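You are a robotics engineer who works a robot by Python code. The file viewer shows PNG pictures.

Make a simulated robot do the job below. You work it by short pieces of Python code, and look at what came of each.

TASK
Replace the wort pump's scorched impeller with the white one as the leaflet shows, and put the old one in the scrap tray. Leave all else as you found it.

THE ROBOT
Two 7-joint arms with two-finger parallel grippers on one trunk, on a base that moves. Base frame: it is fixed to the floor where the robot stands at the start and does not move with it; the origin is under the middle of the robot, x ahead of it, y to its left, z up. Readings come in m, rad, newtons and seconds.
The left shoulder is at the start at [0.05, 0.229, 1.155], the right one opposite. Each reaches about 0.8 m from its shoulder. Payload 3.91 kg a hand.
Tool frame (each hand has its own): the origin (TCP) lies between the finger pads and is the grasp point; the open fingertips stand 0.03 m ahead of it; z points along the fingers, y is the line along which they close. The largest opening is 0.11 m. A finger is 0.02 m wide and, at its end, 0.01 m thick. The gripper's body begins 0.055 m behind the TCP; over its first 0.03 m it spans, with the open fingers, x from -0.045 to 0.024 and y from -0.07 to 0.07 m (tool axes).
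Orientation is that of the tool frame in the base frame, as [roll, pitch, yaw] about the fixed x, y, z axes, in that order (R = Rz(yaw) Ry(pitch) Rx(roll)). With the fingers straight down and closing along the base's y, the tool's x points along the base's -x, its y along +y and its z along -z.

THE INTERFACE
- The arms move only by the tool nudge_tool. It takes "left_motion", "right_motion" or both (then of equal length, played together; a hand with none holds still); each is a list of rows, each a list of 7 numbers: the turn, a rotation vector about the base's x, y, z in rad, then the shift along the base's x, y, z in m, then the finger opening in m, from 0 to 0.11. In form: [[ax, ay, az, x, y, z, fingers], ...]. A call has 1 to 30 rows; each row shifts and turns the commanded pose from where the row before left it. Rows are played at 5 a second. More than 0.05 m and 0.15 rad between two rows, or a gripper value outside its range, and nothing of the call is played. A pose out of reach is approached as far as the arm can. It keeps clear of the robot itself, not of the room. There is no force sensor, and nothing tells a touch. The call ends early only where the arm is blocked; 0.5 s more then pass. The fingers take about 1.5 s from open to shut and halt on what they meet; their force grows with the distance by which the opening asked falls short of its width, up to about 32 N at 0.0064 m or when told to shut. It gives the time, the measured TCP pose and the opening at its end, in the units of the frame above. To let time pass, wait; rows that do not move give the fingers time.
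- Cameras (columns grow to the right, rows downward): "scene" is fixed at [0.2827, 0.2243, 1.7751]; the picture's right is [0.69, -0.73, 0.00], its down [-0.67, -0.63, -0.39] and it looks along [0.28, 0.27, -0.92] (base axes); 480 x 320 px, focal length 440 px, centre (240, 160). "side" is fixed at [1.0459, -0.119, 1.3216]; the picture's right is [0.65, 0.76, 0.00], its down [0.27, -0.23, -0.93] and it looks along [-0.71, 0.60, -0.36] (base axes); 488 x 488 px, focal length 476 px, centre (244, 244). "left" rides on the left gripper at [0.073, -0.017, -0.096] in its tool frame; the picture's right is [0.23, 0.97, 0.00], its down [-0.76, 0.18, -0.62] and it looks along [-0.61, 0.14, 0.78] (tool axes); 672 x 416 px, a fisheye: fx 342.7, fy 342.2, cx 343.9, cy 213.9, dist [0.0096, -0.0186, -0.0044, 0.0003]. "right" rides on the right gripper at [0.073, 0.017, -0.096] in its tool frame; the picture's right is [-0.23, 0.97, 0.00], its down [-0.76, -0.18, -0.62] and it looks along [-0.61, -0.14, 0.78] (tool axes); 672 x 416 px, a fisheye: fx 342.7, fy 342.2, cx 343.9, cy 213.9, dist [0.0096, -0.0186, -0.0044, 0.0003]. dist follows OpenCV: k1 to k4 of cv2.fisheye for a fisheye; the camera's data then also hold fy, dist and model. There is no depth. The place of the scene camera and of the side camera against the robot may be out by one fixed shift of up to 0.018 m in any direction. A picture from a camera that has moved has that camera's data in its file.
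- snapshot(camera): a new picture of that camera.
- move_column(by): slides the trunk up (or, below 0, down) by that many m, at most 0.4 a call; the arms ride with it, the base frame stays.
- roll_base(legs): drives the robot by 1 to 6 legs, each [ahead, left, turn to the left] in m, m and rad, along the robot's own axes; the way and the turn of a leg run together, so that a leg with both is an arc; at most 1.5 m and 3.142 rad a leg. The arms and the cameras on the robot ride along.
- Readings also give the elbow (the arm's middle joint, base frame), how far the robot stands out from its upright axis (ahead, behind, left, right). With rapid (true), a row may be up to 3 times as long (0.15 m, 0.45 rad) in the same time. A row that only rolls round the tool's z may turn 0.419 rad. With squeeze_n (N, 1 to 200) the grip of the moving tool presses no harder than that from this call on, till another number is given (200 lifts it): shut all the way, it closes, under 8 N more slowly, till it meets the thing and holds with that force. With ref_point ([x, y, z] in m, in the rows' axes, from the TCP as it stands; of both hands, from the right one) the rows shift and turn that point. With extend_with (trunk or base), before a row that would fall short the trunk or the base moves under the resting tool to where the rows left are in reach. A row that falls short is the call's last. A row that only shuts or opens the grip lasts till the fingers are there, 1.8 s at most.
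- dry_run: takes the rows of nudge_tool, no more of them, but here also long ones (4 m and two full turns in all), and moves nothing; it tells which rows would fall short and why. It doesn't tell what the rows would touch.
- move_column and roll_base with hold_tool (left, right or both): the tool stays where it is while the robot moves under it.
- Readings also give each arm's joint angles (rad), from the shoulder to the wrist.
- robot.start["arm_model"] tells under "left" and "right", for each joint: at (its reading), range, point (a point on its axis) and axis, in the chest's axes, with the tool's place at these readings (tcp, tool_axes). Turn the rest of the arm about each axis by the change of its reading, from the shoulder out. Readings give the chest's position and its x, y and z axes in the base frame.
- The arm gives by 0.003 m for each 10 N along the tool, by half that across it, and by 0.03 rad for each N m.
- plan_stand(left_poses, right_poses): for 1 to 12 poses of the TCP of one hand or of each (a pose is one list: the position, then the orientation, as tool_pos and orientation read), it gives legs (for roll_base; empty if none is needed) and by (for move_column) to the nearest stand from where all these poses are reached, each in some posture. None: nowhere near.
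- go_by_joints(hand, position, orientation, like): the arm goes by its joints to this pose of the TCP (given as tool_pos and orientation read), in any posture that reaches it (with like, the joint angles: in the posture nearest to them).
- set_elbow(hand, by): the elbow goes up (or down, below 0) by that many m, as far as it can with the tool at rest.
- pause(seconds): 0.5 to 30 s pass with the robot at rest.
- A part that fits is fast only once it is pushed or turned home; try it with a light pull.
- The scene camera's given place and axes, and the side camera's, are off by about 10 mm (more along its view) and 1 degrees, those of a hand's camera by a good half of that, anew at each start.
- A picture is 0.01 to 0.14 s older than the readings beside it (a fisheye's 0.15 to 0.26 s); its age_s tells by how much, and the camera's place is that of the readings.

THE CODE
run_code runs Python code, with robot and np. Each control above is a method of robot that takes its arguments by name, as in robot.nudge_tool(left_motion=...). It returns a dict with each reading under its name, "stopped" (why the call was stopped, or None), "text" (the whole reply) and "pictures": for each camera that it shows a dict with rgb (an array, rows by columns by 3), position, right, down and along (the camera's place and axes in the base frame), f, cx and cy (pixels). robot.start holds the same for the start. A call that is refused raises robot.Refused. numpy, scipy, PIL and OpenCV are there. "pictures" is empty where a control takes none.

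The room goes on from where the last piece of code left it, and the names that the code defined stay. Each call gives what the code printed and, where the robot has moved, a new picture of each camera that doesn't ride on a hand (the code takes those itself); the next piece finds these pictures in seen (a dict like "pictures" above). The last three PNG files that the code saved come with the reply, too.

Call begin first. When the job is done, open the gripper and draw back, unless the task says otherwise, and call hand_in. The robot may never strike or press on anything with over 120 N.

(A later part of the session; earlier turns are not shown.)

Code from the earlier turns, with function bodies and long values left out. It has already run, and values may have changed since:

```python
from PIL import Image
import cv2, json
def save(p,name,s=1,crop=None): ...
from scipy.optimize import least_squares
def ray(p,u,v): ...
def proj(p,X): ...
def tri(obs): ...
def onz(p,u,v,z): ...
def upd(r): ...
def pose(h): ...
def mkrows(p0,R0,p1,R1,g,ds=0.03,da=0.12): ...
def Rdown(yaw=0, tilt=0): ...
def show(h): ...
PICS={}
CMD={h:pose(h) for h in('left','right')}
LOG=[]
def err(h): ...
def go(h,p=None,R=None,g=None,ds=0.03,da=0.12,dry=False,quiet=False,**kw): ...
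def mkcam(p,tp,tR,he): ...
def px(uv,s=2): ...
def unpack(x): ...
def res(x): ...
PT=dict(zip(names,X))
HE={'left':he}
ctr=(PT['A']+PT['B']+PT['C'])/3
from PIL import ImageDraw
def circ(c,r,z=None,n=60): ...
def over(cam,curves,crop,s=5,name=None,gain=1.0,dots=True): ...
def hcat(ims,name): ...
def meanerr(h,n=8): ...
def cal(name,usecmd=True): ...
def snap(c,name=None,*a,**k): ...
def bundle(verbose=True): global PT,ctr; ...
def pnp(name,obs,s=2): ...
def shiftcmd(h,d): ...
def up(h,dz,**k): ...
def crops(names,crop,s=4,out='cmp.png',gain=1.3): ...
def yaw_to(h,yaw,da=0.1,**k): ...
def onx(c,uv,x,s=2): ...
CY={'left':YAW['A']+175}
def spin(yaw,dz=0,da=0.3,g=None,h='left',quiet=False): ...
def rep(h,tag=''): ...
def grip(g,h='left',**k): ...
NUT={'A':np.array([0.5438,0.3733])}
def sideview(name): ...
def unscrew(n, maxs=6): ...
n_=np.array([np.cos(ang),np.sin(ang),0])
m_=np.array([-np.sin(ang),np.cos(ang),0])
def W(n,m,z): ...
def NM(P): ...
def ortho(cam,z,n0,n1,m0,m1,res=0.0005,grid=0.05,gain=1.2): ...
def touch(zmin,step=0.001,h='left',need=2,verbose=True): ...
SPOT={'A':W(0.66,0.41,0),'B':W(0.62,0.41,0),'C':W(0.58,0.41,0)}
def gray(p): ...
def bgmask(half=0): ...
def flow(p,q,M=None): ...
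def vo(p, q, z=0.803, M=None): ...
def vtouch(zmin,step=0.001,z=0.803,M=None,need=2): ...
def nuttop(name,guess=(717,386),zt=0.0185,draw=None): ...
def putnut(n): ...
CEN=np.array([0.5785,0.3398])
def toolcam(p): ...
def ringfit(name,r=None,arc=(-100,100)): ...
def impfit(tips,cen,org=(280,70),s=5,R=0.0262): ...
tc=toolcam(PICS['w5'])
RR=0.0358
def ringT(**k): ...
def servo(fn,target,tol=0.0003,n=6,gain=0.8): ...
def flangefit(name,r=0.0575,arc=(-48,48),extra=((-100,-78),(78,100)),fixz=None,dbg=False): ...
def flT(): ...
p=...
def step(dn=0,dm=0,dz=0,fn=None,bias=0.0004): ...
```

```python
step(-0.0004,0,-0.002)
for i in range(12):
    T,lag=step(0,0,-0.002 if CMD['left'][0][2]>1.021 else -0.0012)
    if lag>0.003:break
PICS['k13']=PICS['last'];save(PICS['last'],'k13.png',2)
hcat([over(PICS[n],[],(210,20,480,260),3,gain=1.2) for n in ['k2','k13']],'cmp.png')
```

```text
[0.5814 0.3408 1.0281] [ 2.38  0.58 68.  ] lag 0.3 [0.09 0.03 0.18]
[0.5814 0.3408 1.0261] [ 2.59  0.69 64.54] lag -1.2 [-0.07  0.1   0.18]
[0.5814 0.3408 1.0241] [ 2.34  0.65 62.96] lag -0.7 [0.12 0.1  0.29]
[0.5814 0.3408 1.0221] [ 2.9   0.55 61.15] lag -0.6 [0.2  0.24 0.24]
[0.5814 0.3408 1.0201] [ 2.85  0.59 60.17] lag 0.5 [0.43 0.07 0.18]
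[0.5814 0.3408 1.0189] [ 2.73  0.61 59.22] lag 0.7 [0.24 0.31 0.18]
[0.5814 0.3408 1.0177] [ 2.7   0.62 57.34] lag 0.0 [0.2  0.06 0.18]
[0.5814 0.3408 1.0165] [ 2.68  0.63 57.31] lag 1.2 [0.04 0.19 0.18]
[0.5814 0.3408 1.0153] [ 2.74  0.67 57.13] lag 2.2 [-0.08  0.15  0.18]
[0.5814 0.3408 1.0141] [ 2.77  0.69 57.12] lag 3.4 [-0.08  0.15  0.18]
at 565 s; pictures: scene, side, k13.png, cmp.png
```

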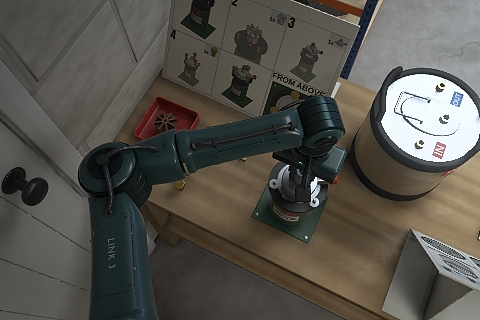

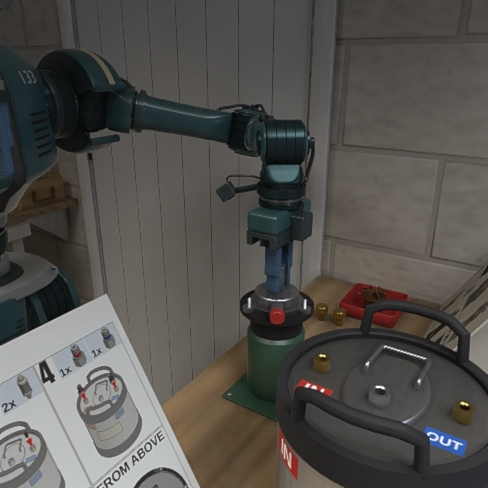

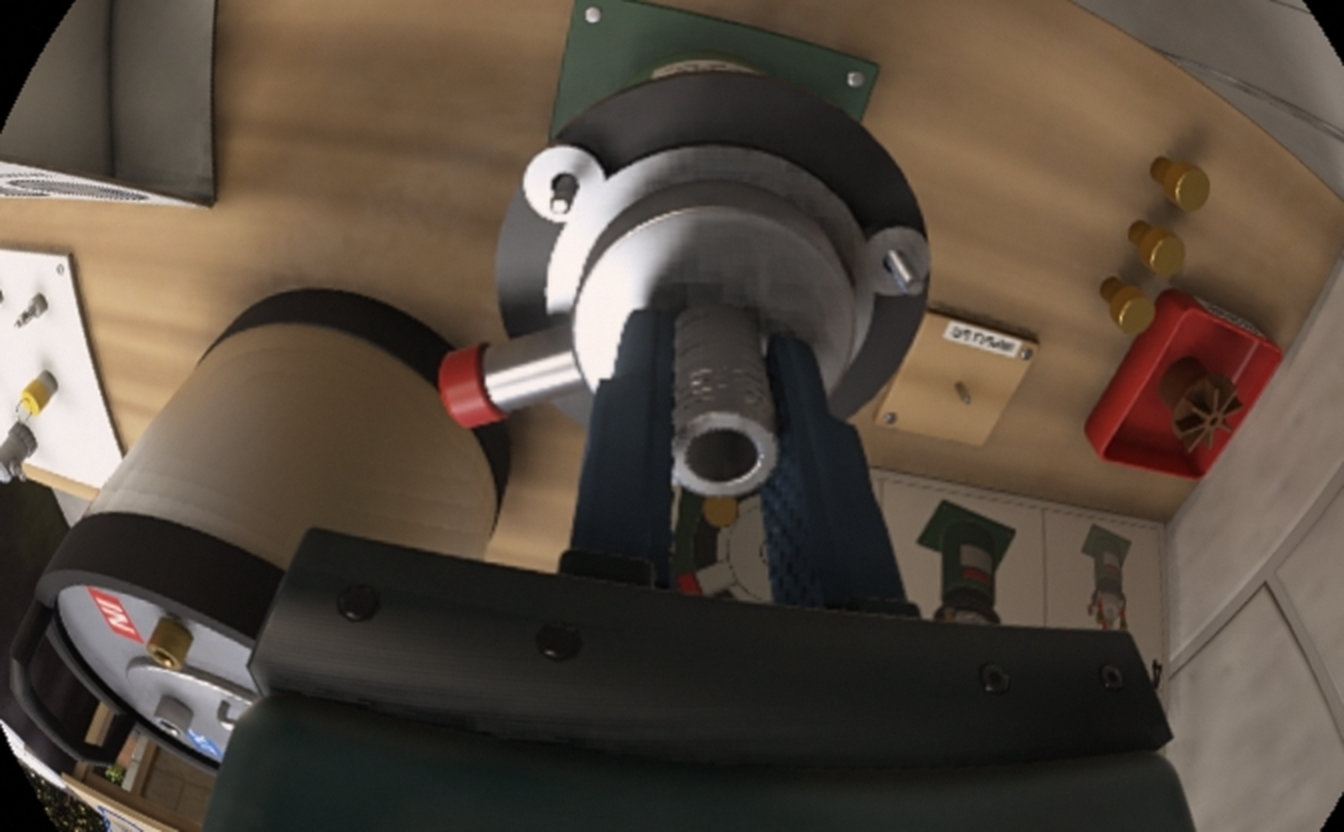

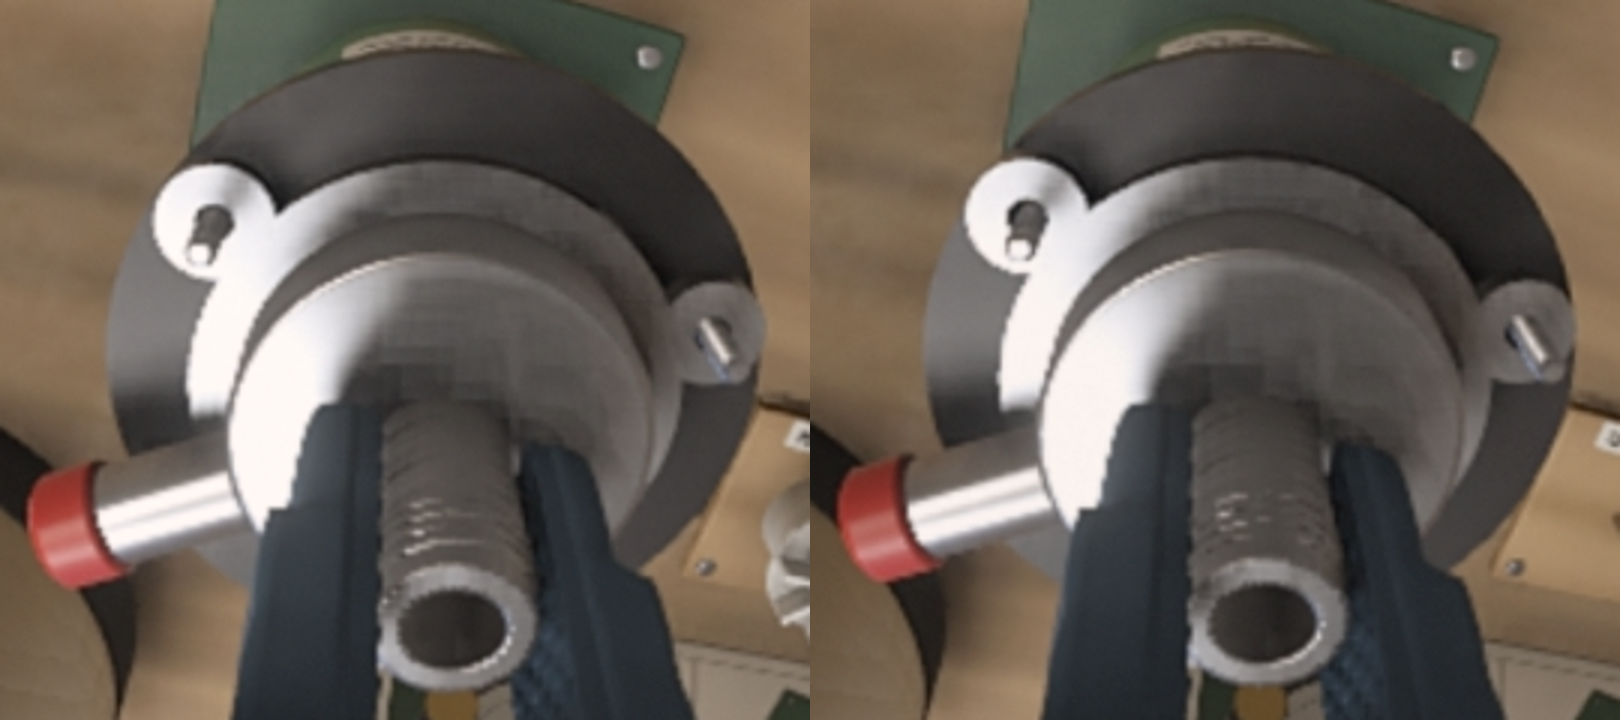

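```python
step(0,0.0004,0.003)
step(0,0.0005,0.0)
step(0,0,-0.0012)
go('left',g=0.024,quiet=True);go('left',g=0.04,quiet=True)
go('left',[*CEN,1.08],Rdown(16.7),ds=0.01)
snap('left','k14',2)
hcat([over(PICS[n],[],(230,10,460,200),3,gain=1.2) for n in ['k0','k14']],'cmp.png')
sideview('k15')
hcat([over(PICS[n],[],(240,0,490,170),3,gain=1.6) for n in ['c4','k15']],'cmp2.png')
```

```text
[0.5813 0.3412 1.0171] [ 2.38  0.26 57.03] lag 0.3 [0.02 0.06 0.24]
[0.5812 0.3417 1.0171] [ 2.36  0.22 57.04] lag 0.3 [-0.02  0.17  0.12]
[0.5812 0.3417 1.0159] [ 2.66  0.05 57.07] lag 1.6 [-0.02  0.17  0.12]
left [0.576  0.3385 1.0801] err mm [-2.5 -1.3  0.1] deg [-0.02  0.17  0.64] gap 0.0399 q7 0.95 q6 -1.79 elbm 0.386 cz 1.2416 t 570.8
at 577 s; pictures: scene, side, cmp.png, k15.png, cmp2.png
```

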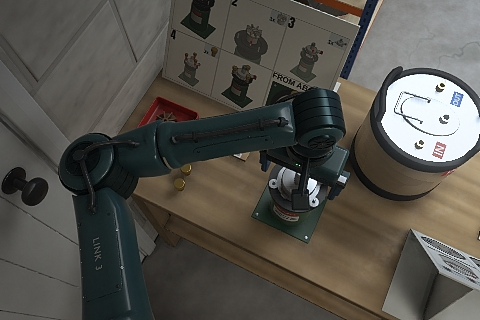

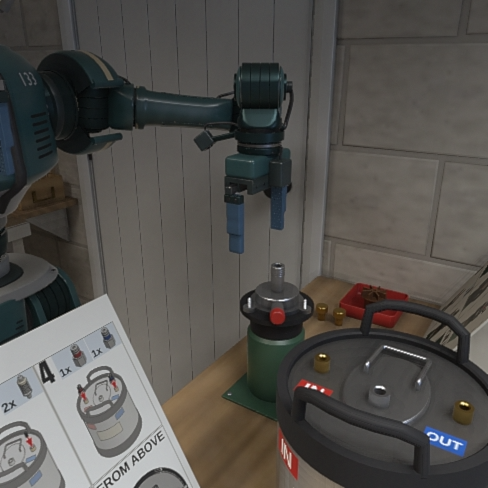

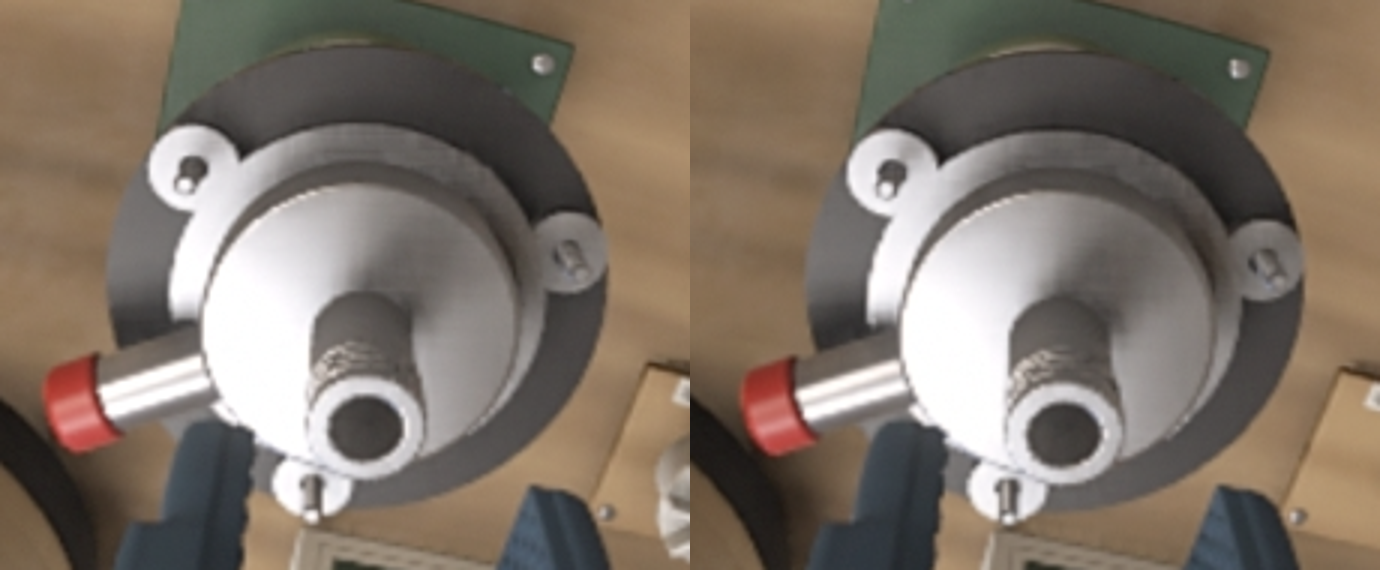

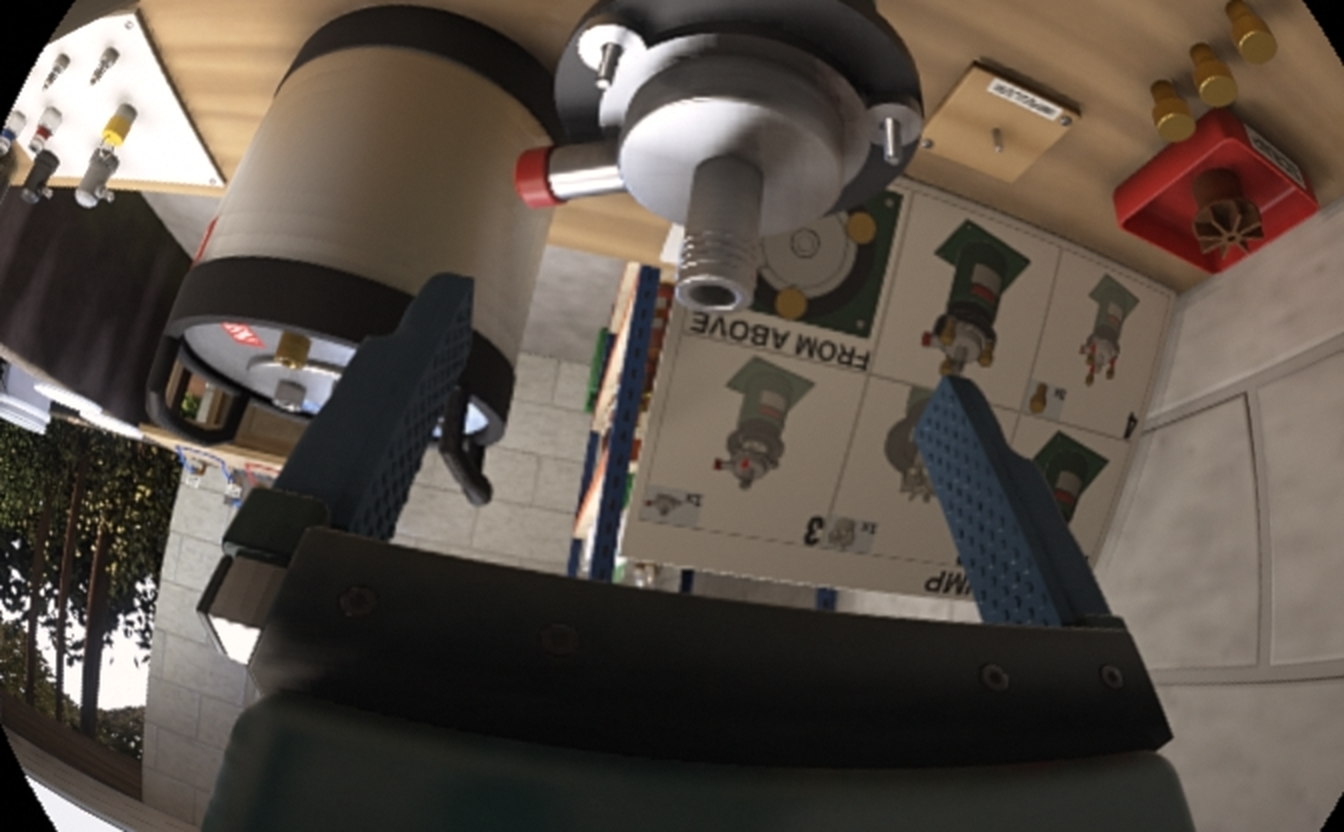

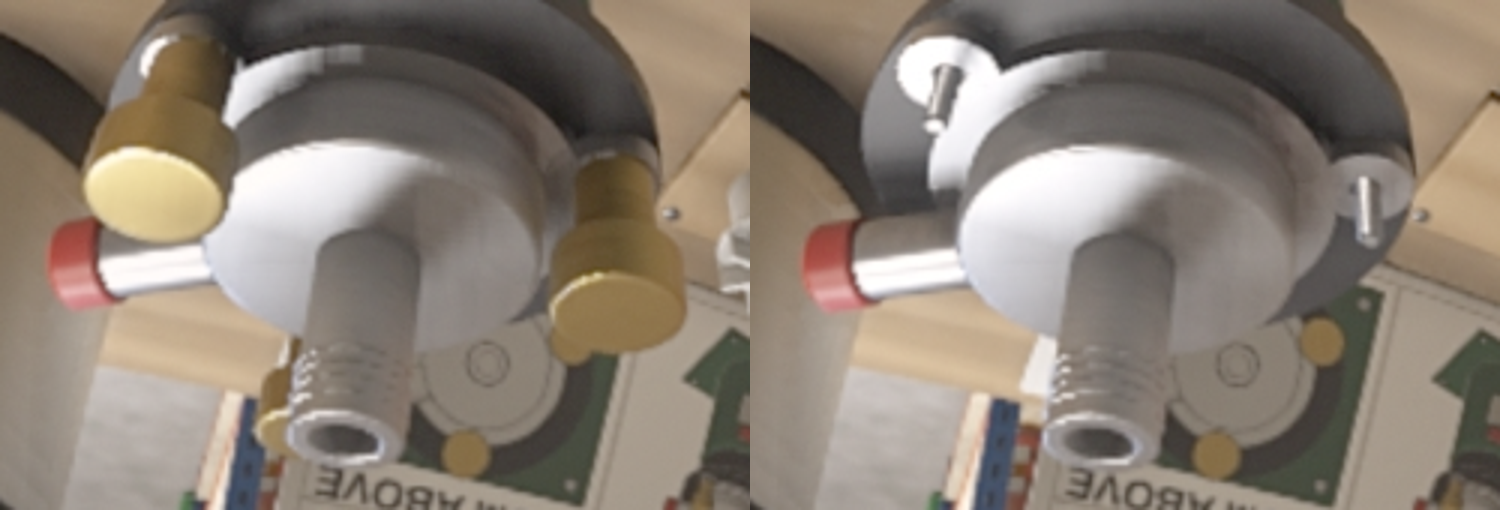

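```python
shiftcmd('left',[-1.0,-0.7,0]);LOG.clear()
def tospot(n):
    go('left',[*CMD['left'][0][:2],1.085],g=0.036,quiet=True)
    if abs(CY['left']-16.7)>0.01: spin(16.7,quiet=True)
    go('left',W(0.62,0.30,1.07),Rdown(16.7),quiet=True)
    go('left',SPOT[n]+[0,0,0.97])
    go('left',SPOT[n]+[0,0,0.89])
    snap('left','g'+n+'0',2)
tospot('C')
for nm,uv in [('pC3',(709,303))]:print(onz(cal(nm),*px(uv),0.832))
```

```text
left [0.4431 0.5546 0.9695] err mm [ 2.  -0.6 -0.5] deg [-0.15  0.19  0.41] gap 0.0361 q7 0.36 q6 -1.42 elbm 0.488 cz 1.2457 t 582.0
left [0.44   0.5551 0.891 ] err mm [-1.1 -0.1  1. ] deg [-0.15  0.19  0.41] gap 0.0361 q7 0.35 q6 -1.24 elbm 0.482 cz 1.2457 t 583.2
[0.4411 0.5548 0.832 ]
at 584 s; pictures: scene, side, gC0.png
```

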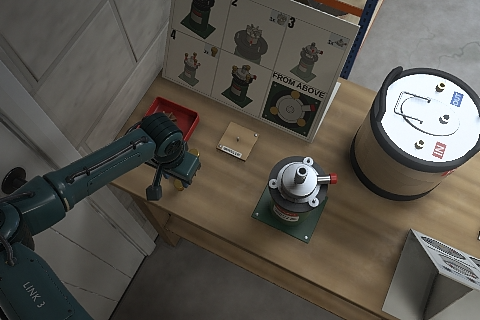

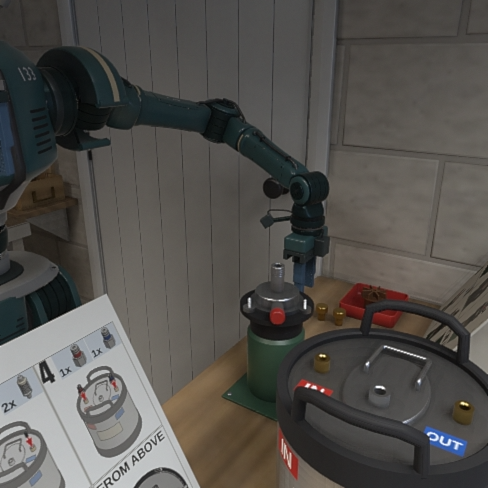

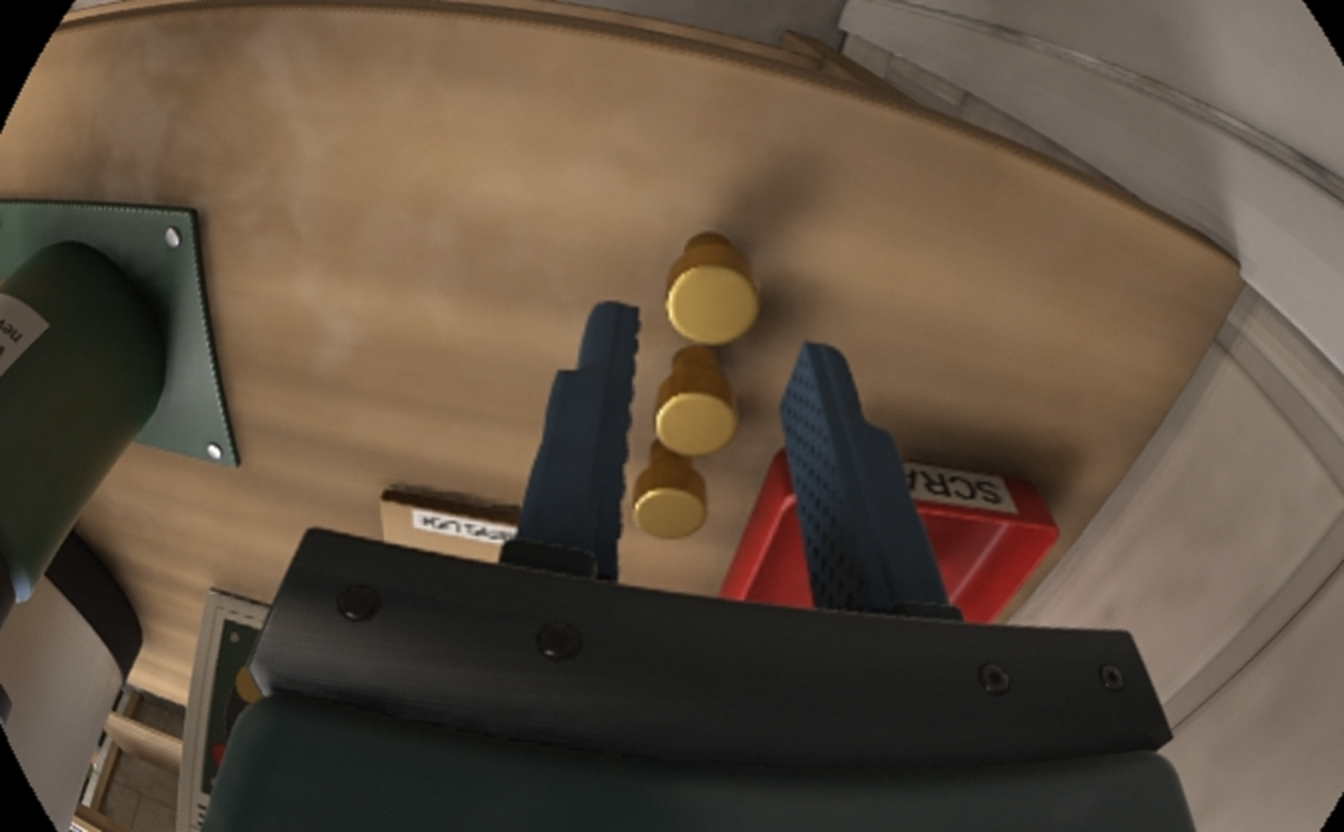

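```python
go('left',SPOT['C']+0.0005*m_+[0,0,0.850],ds=0.006)
snap('left','gC1',2)
def nutview(name,out='o1.png'):
    p=PICS[name];c=toolcam(p)
    over(c,[circ([0,0,0.0195],0.012),circ([0,0,0.0515],0.0079)[list(range(0,12))+list(range(48,60))]],(320,130,400,230),10,out,1.4)
nutview('gC1');nutview('a3','o2.png')
```

```text
left [0.4415 0.5542 0.8487] err mm [ 0.6 -1.4 -1.3] deg [-0.15  0.19  0.41] gap 0.0361 q7 0.34 q6 -1.14 elbm 0.474 cz 1.2435 t 585.5
at 586 s; pictures: scene, side, gC1.png, o1.png, o2.png
```

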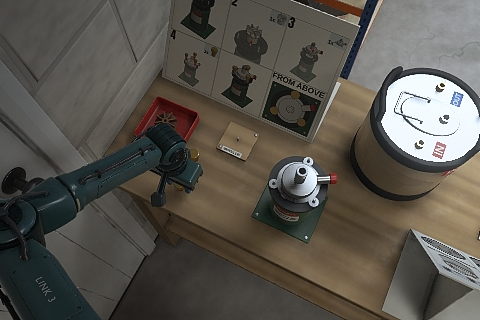

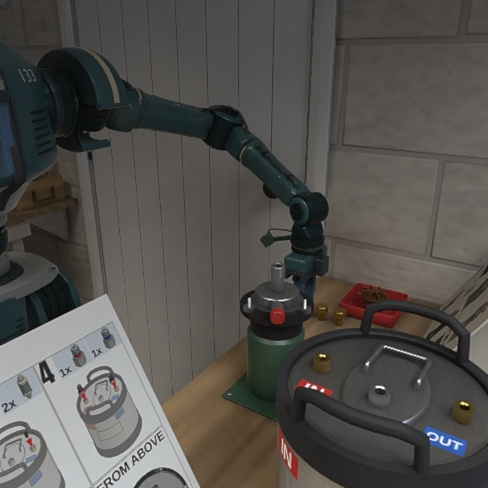

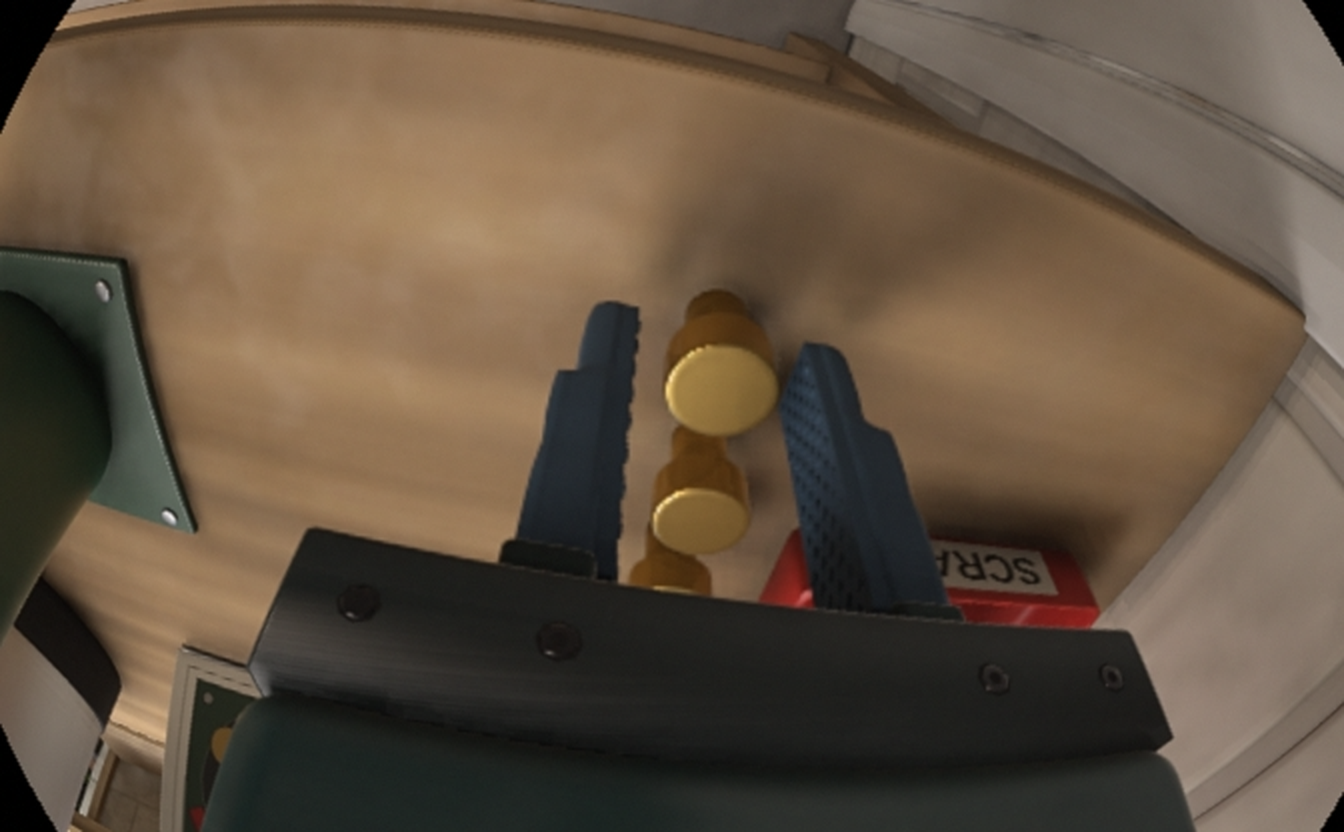

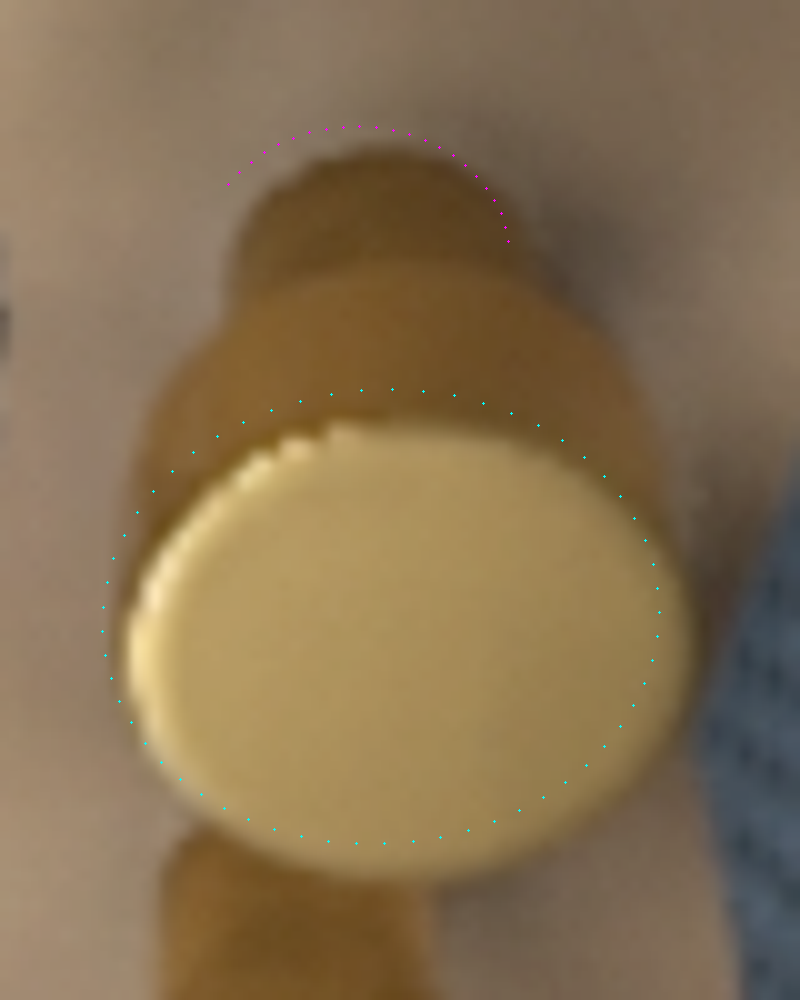

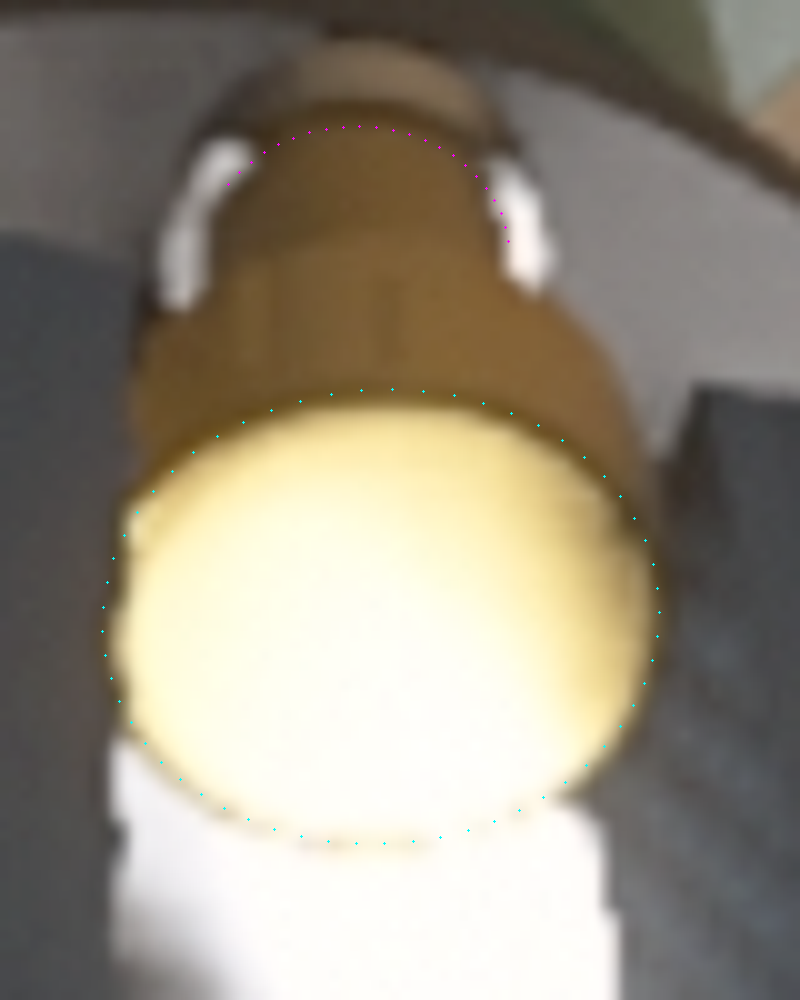

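```python
go('left',CMD['left'][0]+0.0013*m_+0.0006*n_+[0,0,0.0008],quiet=True)
def picknut(n):
    snap('left','g'+n+'2',2);nutview('g'+n+'2','o1.png')
    go('left',g=0.0,squeeze_n=6,quiet=True)
    go('left',g=0.0,squeeze_n=200)
    up('left',0.045,ds=0.008)
    snap('left','g'+n+'3',2);nutview('g'+n+'3','o2.png')
    hcat([Image.open('o1.png'),Image.open('o2.png')],'cmp.png')
    import os;os.remove('o1.png');os.remove('o2.png')
picknut('C')
```

```text
left [0.4409 0.5565 0.8501] err mm [-0.2 -0.6 -0.7] deg [-0.1   0.21  0.41] gap 0.0239 q7 0.33 q6 -1.14 elbm 0.474 cz 1.2435 t 588.7
left [0.4413 0.5563 0.894 ] err mm [ 0.2 -0.8 -1.8] deg [-0.18  0.07  0.24] gap 0.0239 q7 0.34 q6 -1.24 elbm 0.482 cz 1.2435 t 590.3
at 591 s; pictures: scene, side, gC2.png, gC3.png, cmp.png
```

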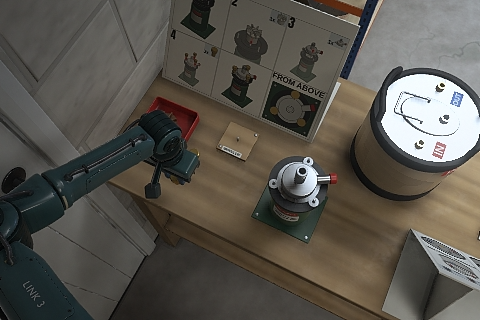

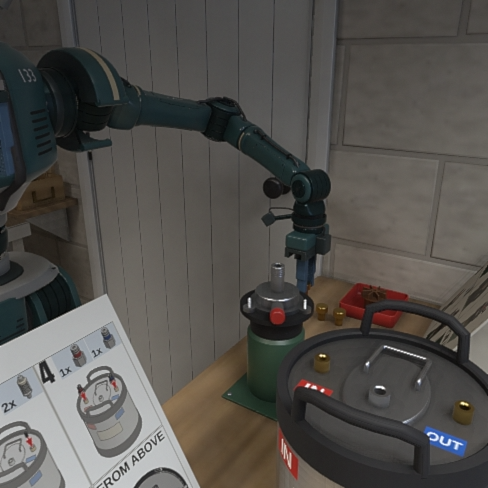

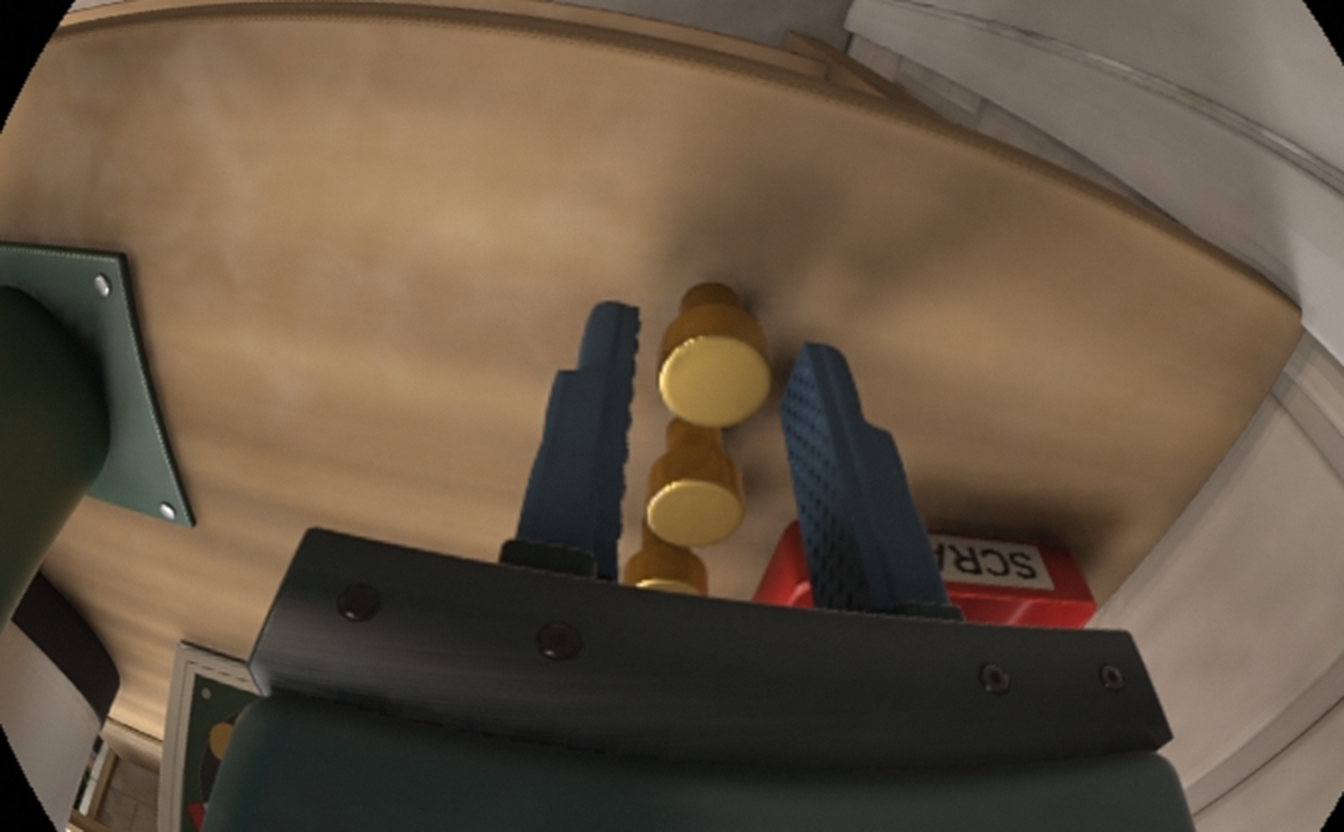

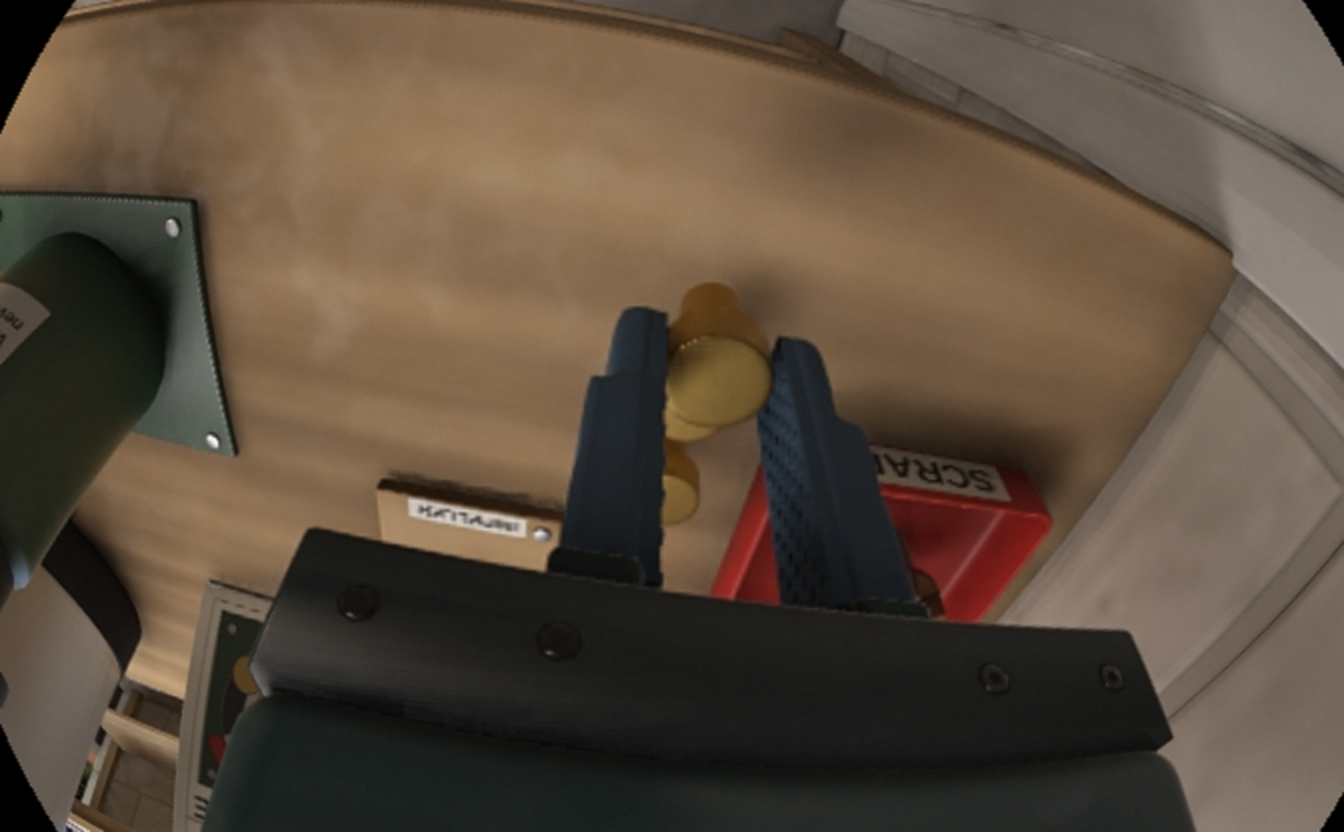

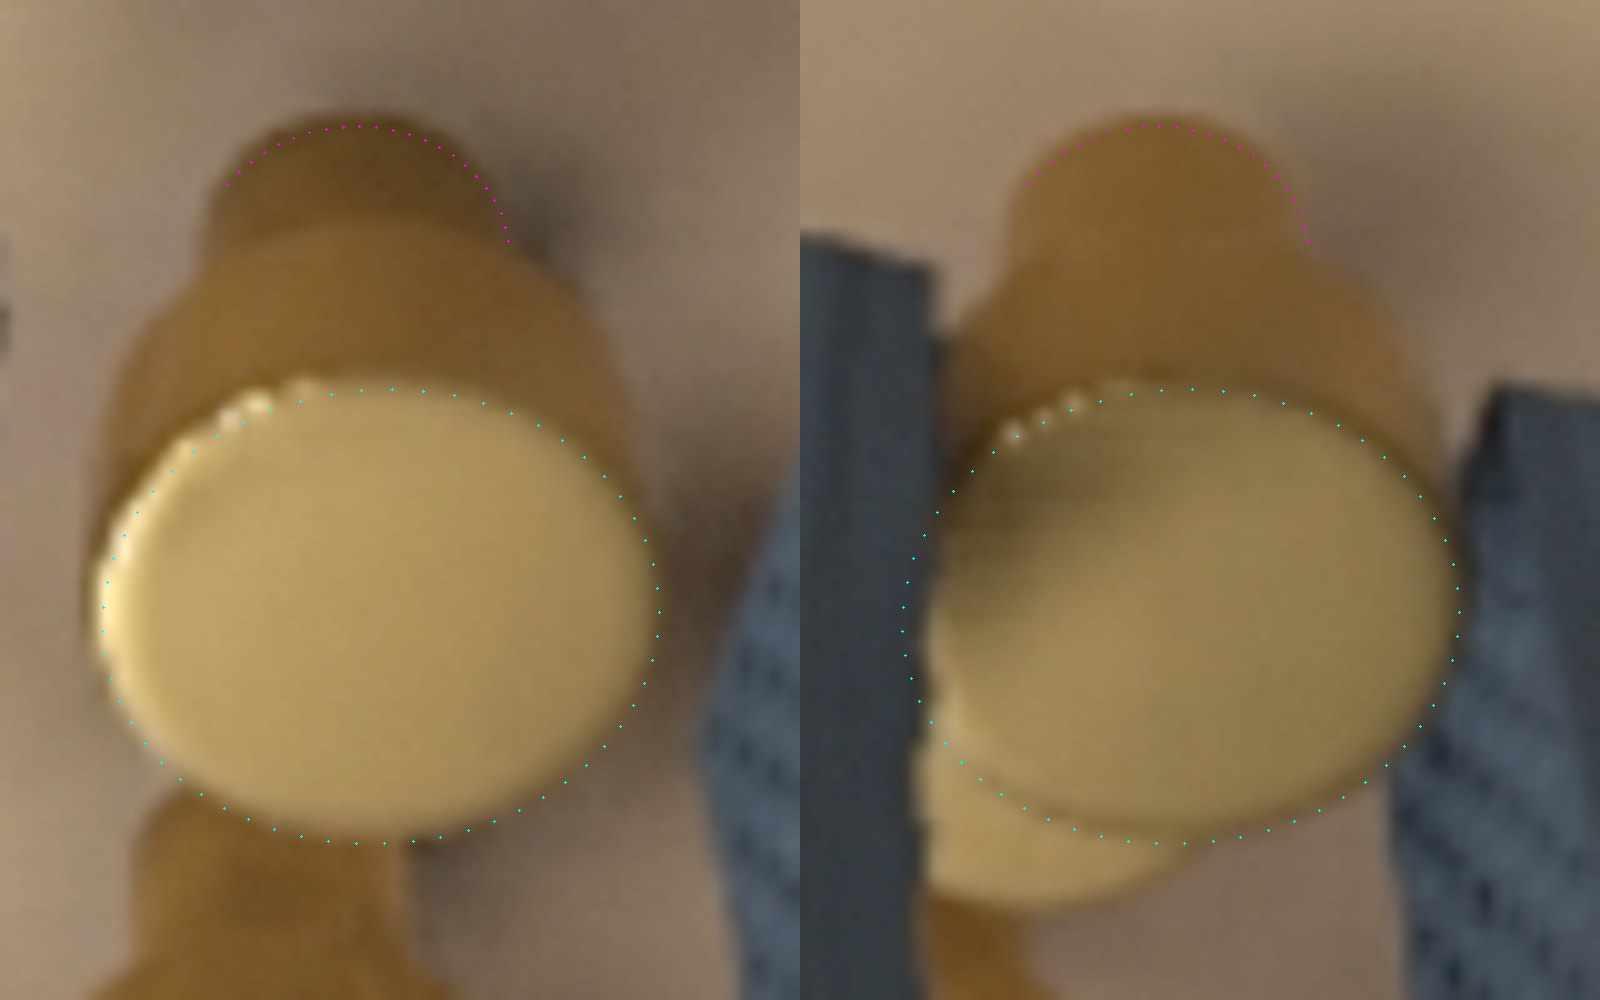

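```python
STUD={n:PT[n][:2]-ctr[:2] for n in 'ABC'};print({n:(np.linalg.norm(v),np.degrees(np.arctan2(v[1],v[0]))) for n,v in STUD.items()})
def studT(p,n):
    if isinstance(p,str):p=PICS[p]
    T,k,r=flangefit(p,arc=(-62,-14),extra=((14,62),))
    return T+p['cmd'][1].inv().apply([*STUD[n],0]),k,r
for nm,n in [('a1','A'),('a2','A'),('a3','A'),('a8','A'),('a13','A'),('b1','B'),('cc1','C')]:
    print(nm,studT(nm,n))
for nm,uv,z in [('a1',(716,326),0.0195+0.0235),('a2',(714,385),0.0195),('a8',(712,395),0.0195-0.0015),('b1',(706,341),0.038),('cc1',(716,342),0.038)]:
    print(nm,onz(tc,*px(uv),z))
go('left',SPOT['C']+[0,0,1.0],quiet=True)
go('left',W(0.62,0.30,1.085),quiet=True)
go('left',[*NUT['C'],1.085],quiet=True)
spin(-163.3)
go('left',[*NUT['C'],1.048],ds=0.008)
snap('left','nC1',2);print(studT('nC1','C'))
```

```text
{'A': (np.float64(0.04763696460530787), np.float64(136.74436889570137)), 'B': (np.float64(0.04772638627429778), np.float64(-103.21811489219411)), 'C': (np.float64(0.047654697587595184), np.float64(16.856253348800866))}
a1 (array([0.0039, 0.    , 0.0759]), 45, np.float64(0.4239093464028787))
a2 (array([ 0.005 , -0.0012,  0.0471]), 46, np.float64(0.433544896978999))
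a3 (array([ 0.0031, -0.0008,  0.0518]), 47, np.float64(0.3639950387868407))
a8 (array([ 0.0048, -0.0013,  0.044 ]), 47, np.float64(0.5863830222207003))
a13 (array([ 0.001 , -0.0016,  0.0877]), 43, np.float64(0.3414704025661505))
b1 (array([-0.0004, -0.0016,  0.0833]), 48, np.float64(0.16112128132170916))
cc1 (array([-0.0015,  0.0005,  0.0842]), 45, np.float64(0.09107694296324811))
a1 [0.0013 0.0006 0.043 ]
a2 [ 0.     -0.0005  0.0195]
a8 [-0.0016 -0.0006  0.018 ]
b1 [-0.0005 -0.0016  0.038 ]
cc1 [-0.0002  0.0008  0.038 ]
spin -163 [0.6254 0.3528 1.0835] err [ 1.2 -1.4 -1.5] [-0.12  0.08  0.49] gap 0.0239 q7 -2.32 elbm 0.360 cz 1.2456 t 597.9
left [0.6243 0.3531 1.0475] err mm [ 0.1 -1.1 -0.5] deg [-0.12  0.08  0.49] gap 0.0239 q7 -2.33 q6 -1.70 elbm 0.360 cz 1.2456 t 599.4
(array([-0.0001, -0.0028,  0.094 ]), 45, np.float64(0.15000142266209313))
at 600 s; pictures: scene, side, nC1.png
```

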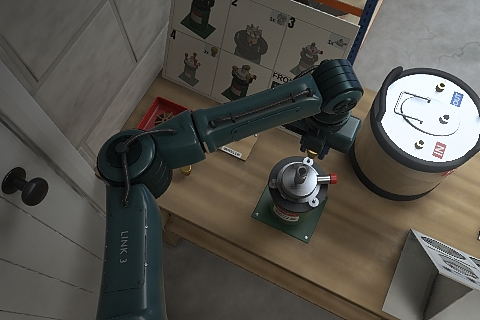

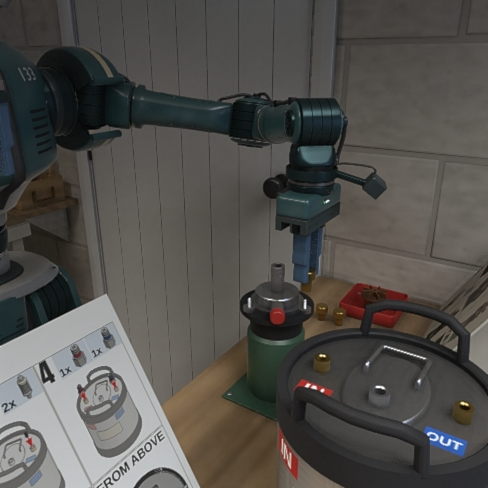

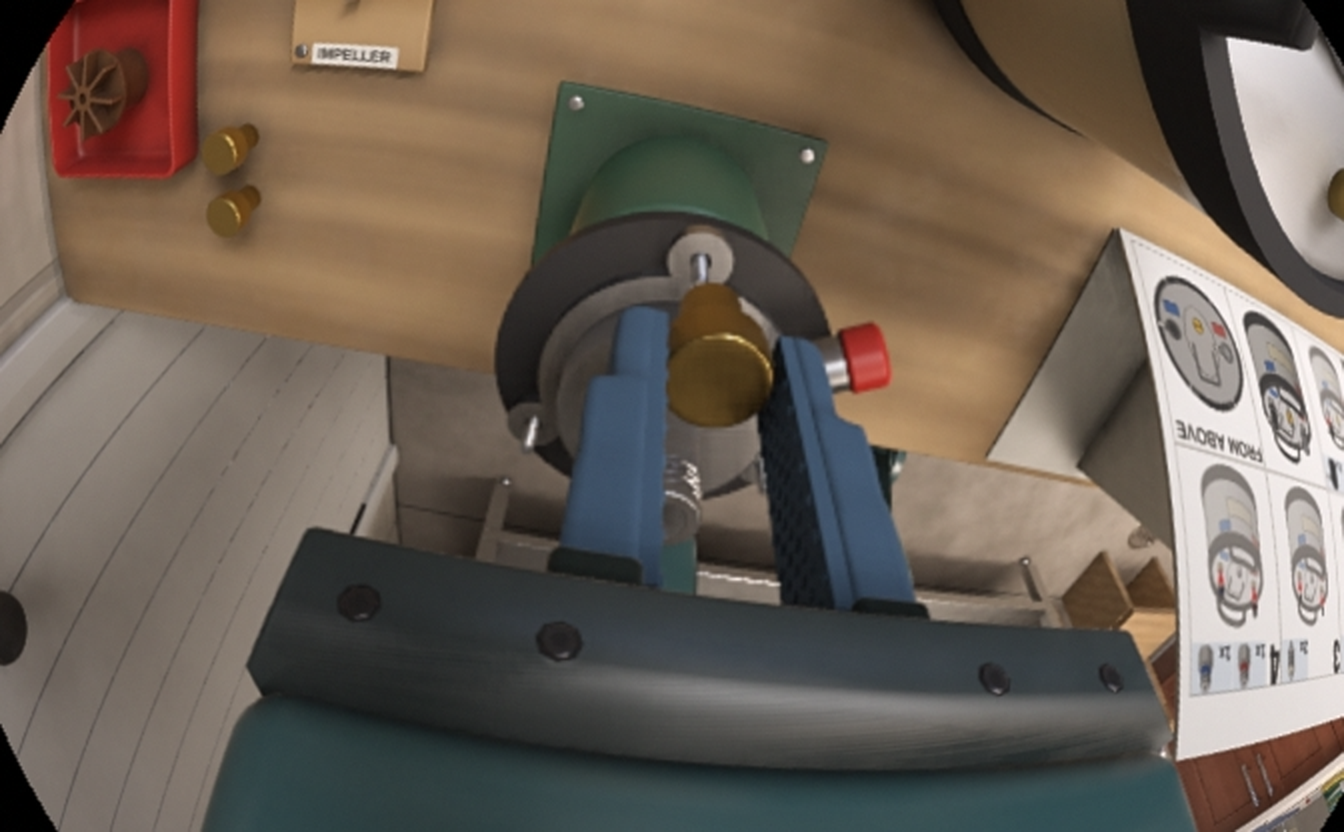

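```python
def rect(p,zt,half=0.016,res=0.00004,gain=1.4):
    c=toolcam(p);g=np.arange(-half,half,res)
    P=np.stack([np.broadcast_to(-g[:,None],(len(g),len(g))),np.broadcast_to(g[None,:],(len(g),len(g))),np.full((len(g),len(g)),zt)],-1)
    uv=proj(c,P).astype(np.float32)
    a=cv2.remap(np.ascontiguousarray(p['rgb']).astype(np.uint8),uv[...,0],uv[...,1],cv2.INTER_CUBIC)
    im=Image.fromarray((255*(a/255.)**(1/gain)).astype(np.uint8));dr=ImageDraw.Draw(im);h=len(g)/2
    dr.line([h,0,h,2*h],fill='cyan');dr.line([0,h,2*h,h],fill='cyan')
    return im,dr,(lambda x,y:(h+y/res,h-x/res))
def lugfit(p,zt=None,r=0.0102,dbg=None,arcs=((-95,-35),(35,95))):
    if isinstance(p,str):p=PICS[p]
    if zt is None: zt=0.5*(p['cmd'][0][2]+p['tp'][2])-0.966
    c=toolcam(p);a=cv2.GaussianBlur(p['rgb'].astype(np.float32).mean(2),(0,0),0.5);C=np.array([0,0,zt])
    for it in range(3):
        pts=[]
        for t in np.radians(np.concatenate([np.arange(*e,4) for e in arcs]))-0.3:
            w_=0.004 if it==0 else 0.0018
            rr=np.linspace(r-w_,r+w_,41);P=C+rr[:,None]*np.array([np.cos(t),np.sin(t),0]);uv=proj(c,P).astype(np.float32)
            v=cv2.remap(a,uv[None,:,0],uv[None,:,1],cv2.INTER_LINEAR)[0];g=-np.gradient(v)
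            if v.max()-v.min()<8: continue
            w=np.clip(g-0.6*g.max(),0,None)
            if w.sum()>0: pts.append((w[:,None]*P).sum(0)/w.sum())
        pts=np.array(pts)
        s=least_squares(lambda x:(np.linalg.norm(pts[:,:2]-x,axis=1)-r)*1000,C[:2],loss='soft_l1',f_scale=0.1,x_scale=0.001);C=np.array([*s.x,zt])
    if dbg:
        im,dr,f=rect(p,zt)
        for q in pts: u,v=f(*q[:2]);dr.ellipse([u-2,v-2,u+2,v+2],fill='red')
        u,v=f(*C[:2]);R_=r/0.00004;dr.ellipse([u-R_,v-R_,u+R_,v+R_],outline='yellow');R_=0.0025/0.00004;dr.ellipse([u-R_,v-R_,u+R_,v+R_],outline='yellow');im.save(dbg)
    return C,len(pts),np.median(np.abs(s.fun))
print(lugfit('nC1',dbg='o1.png'));print(lugfit('a13',dbg='o2.png'))
hcat([Image.open('o1.png'),Image.open('o2.png')],'cmp.png');import os;os.remove('o1.png');os.remove('o2.png')
```

```text
(array([-0.0013, -0.0015,  0.0816]), 30, np.float64(0.2663500930632371))
(array([-0.0023, -0.0006,  0.0874]), 30, np.float64(0.20091662924931128))
at 600 s; pictures: cmp.png
```

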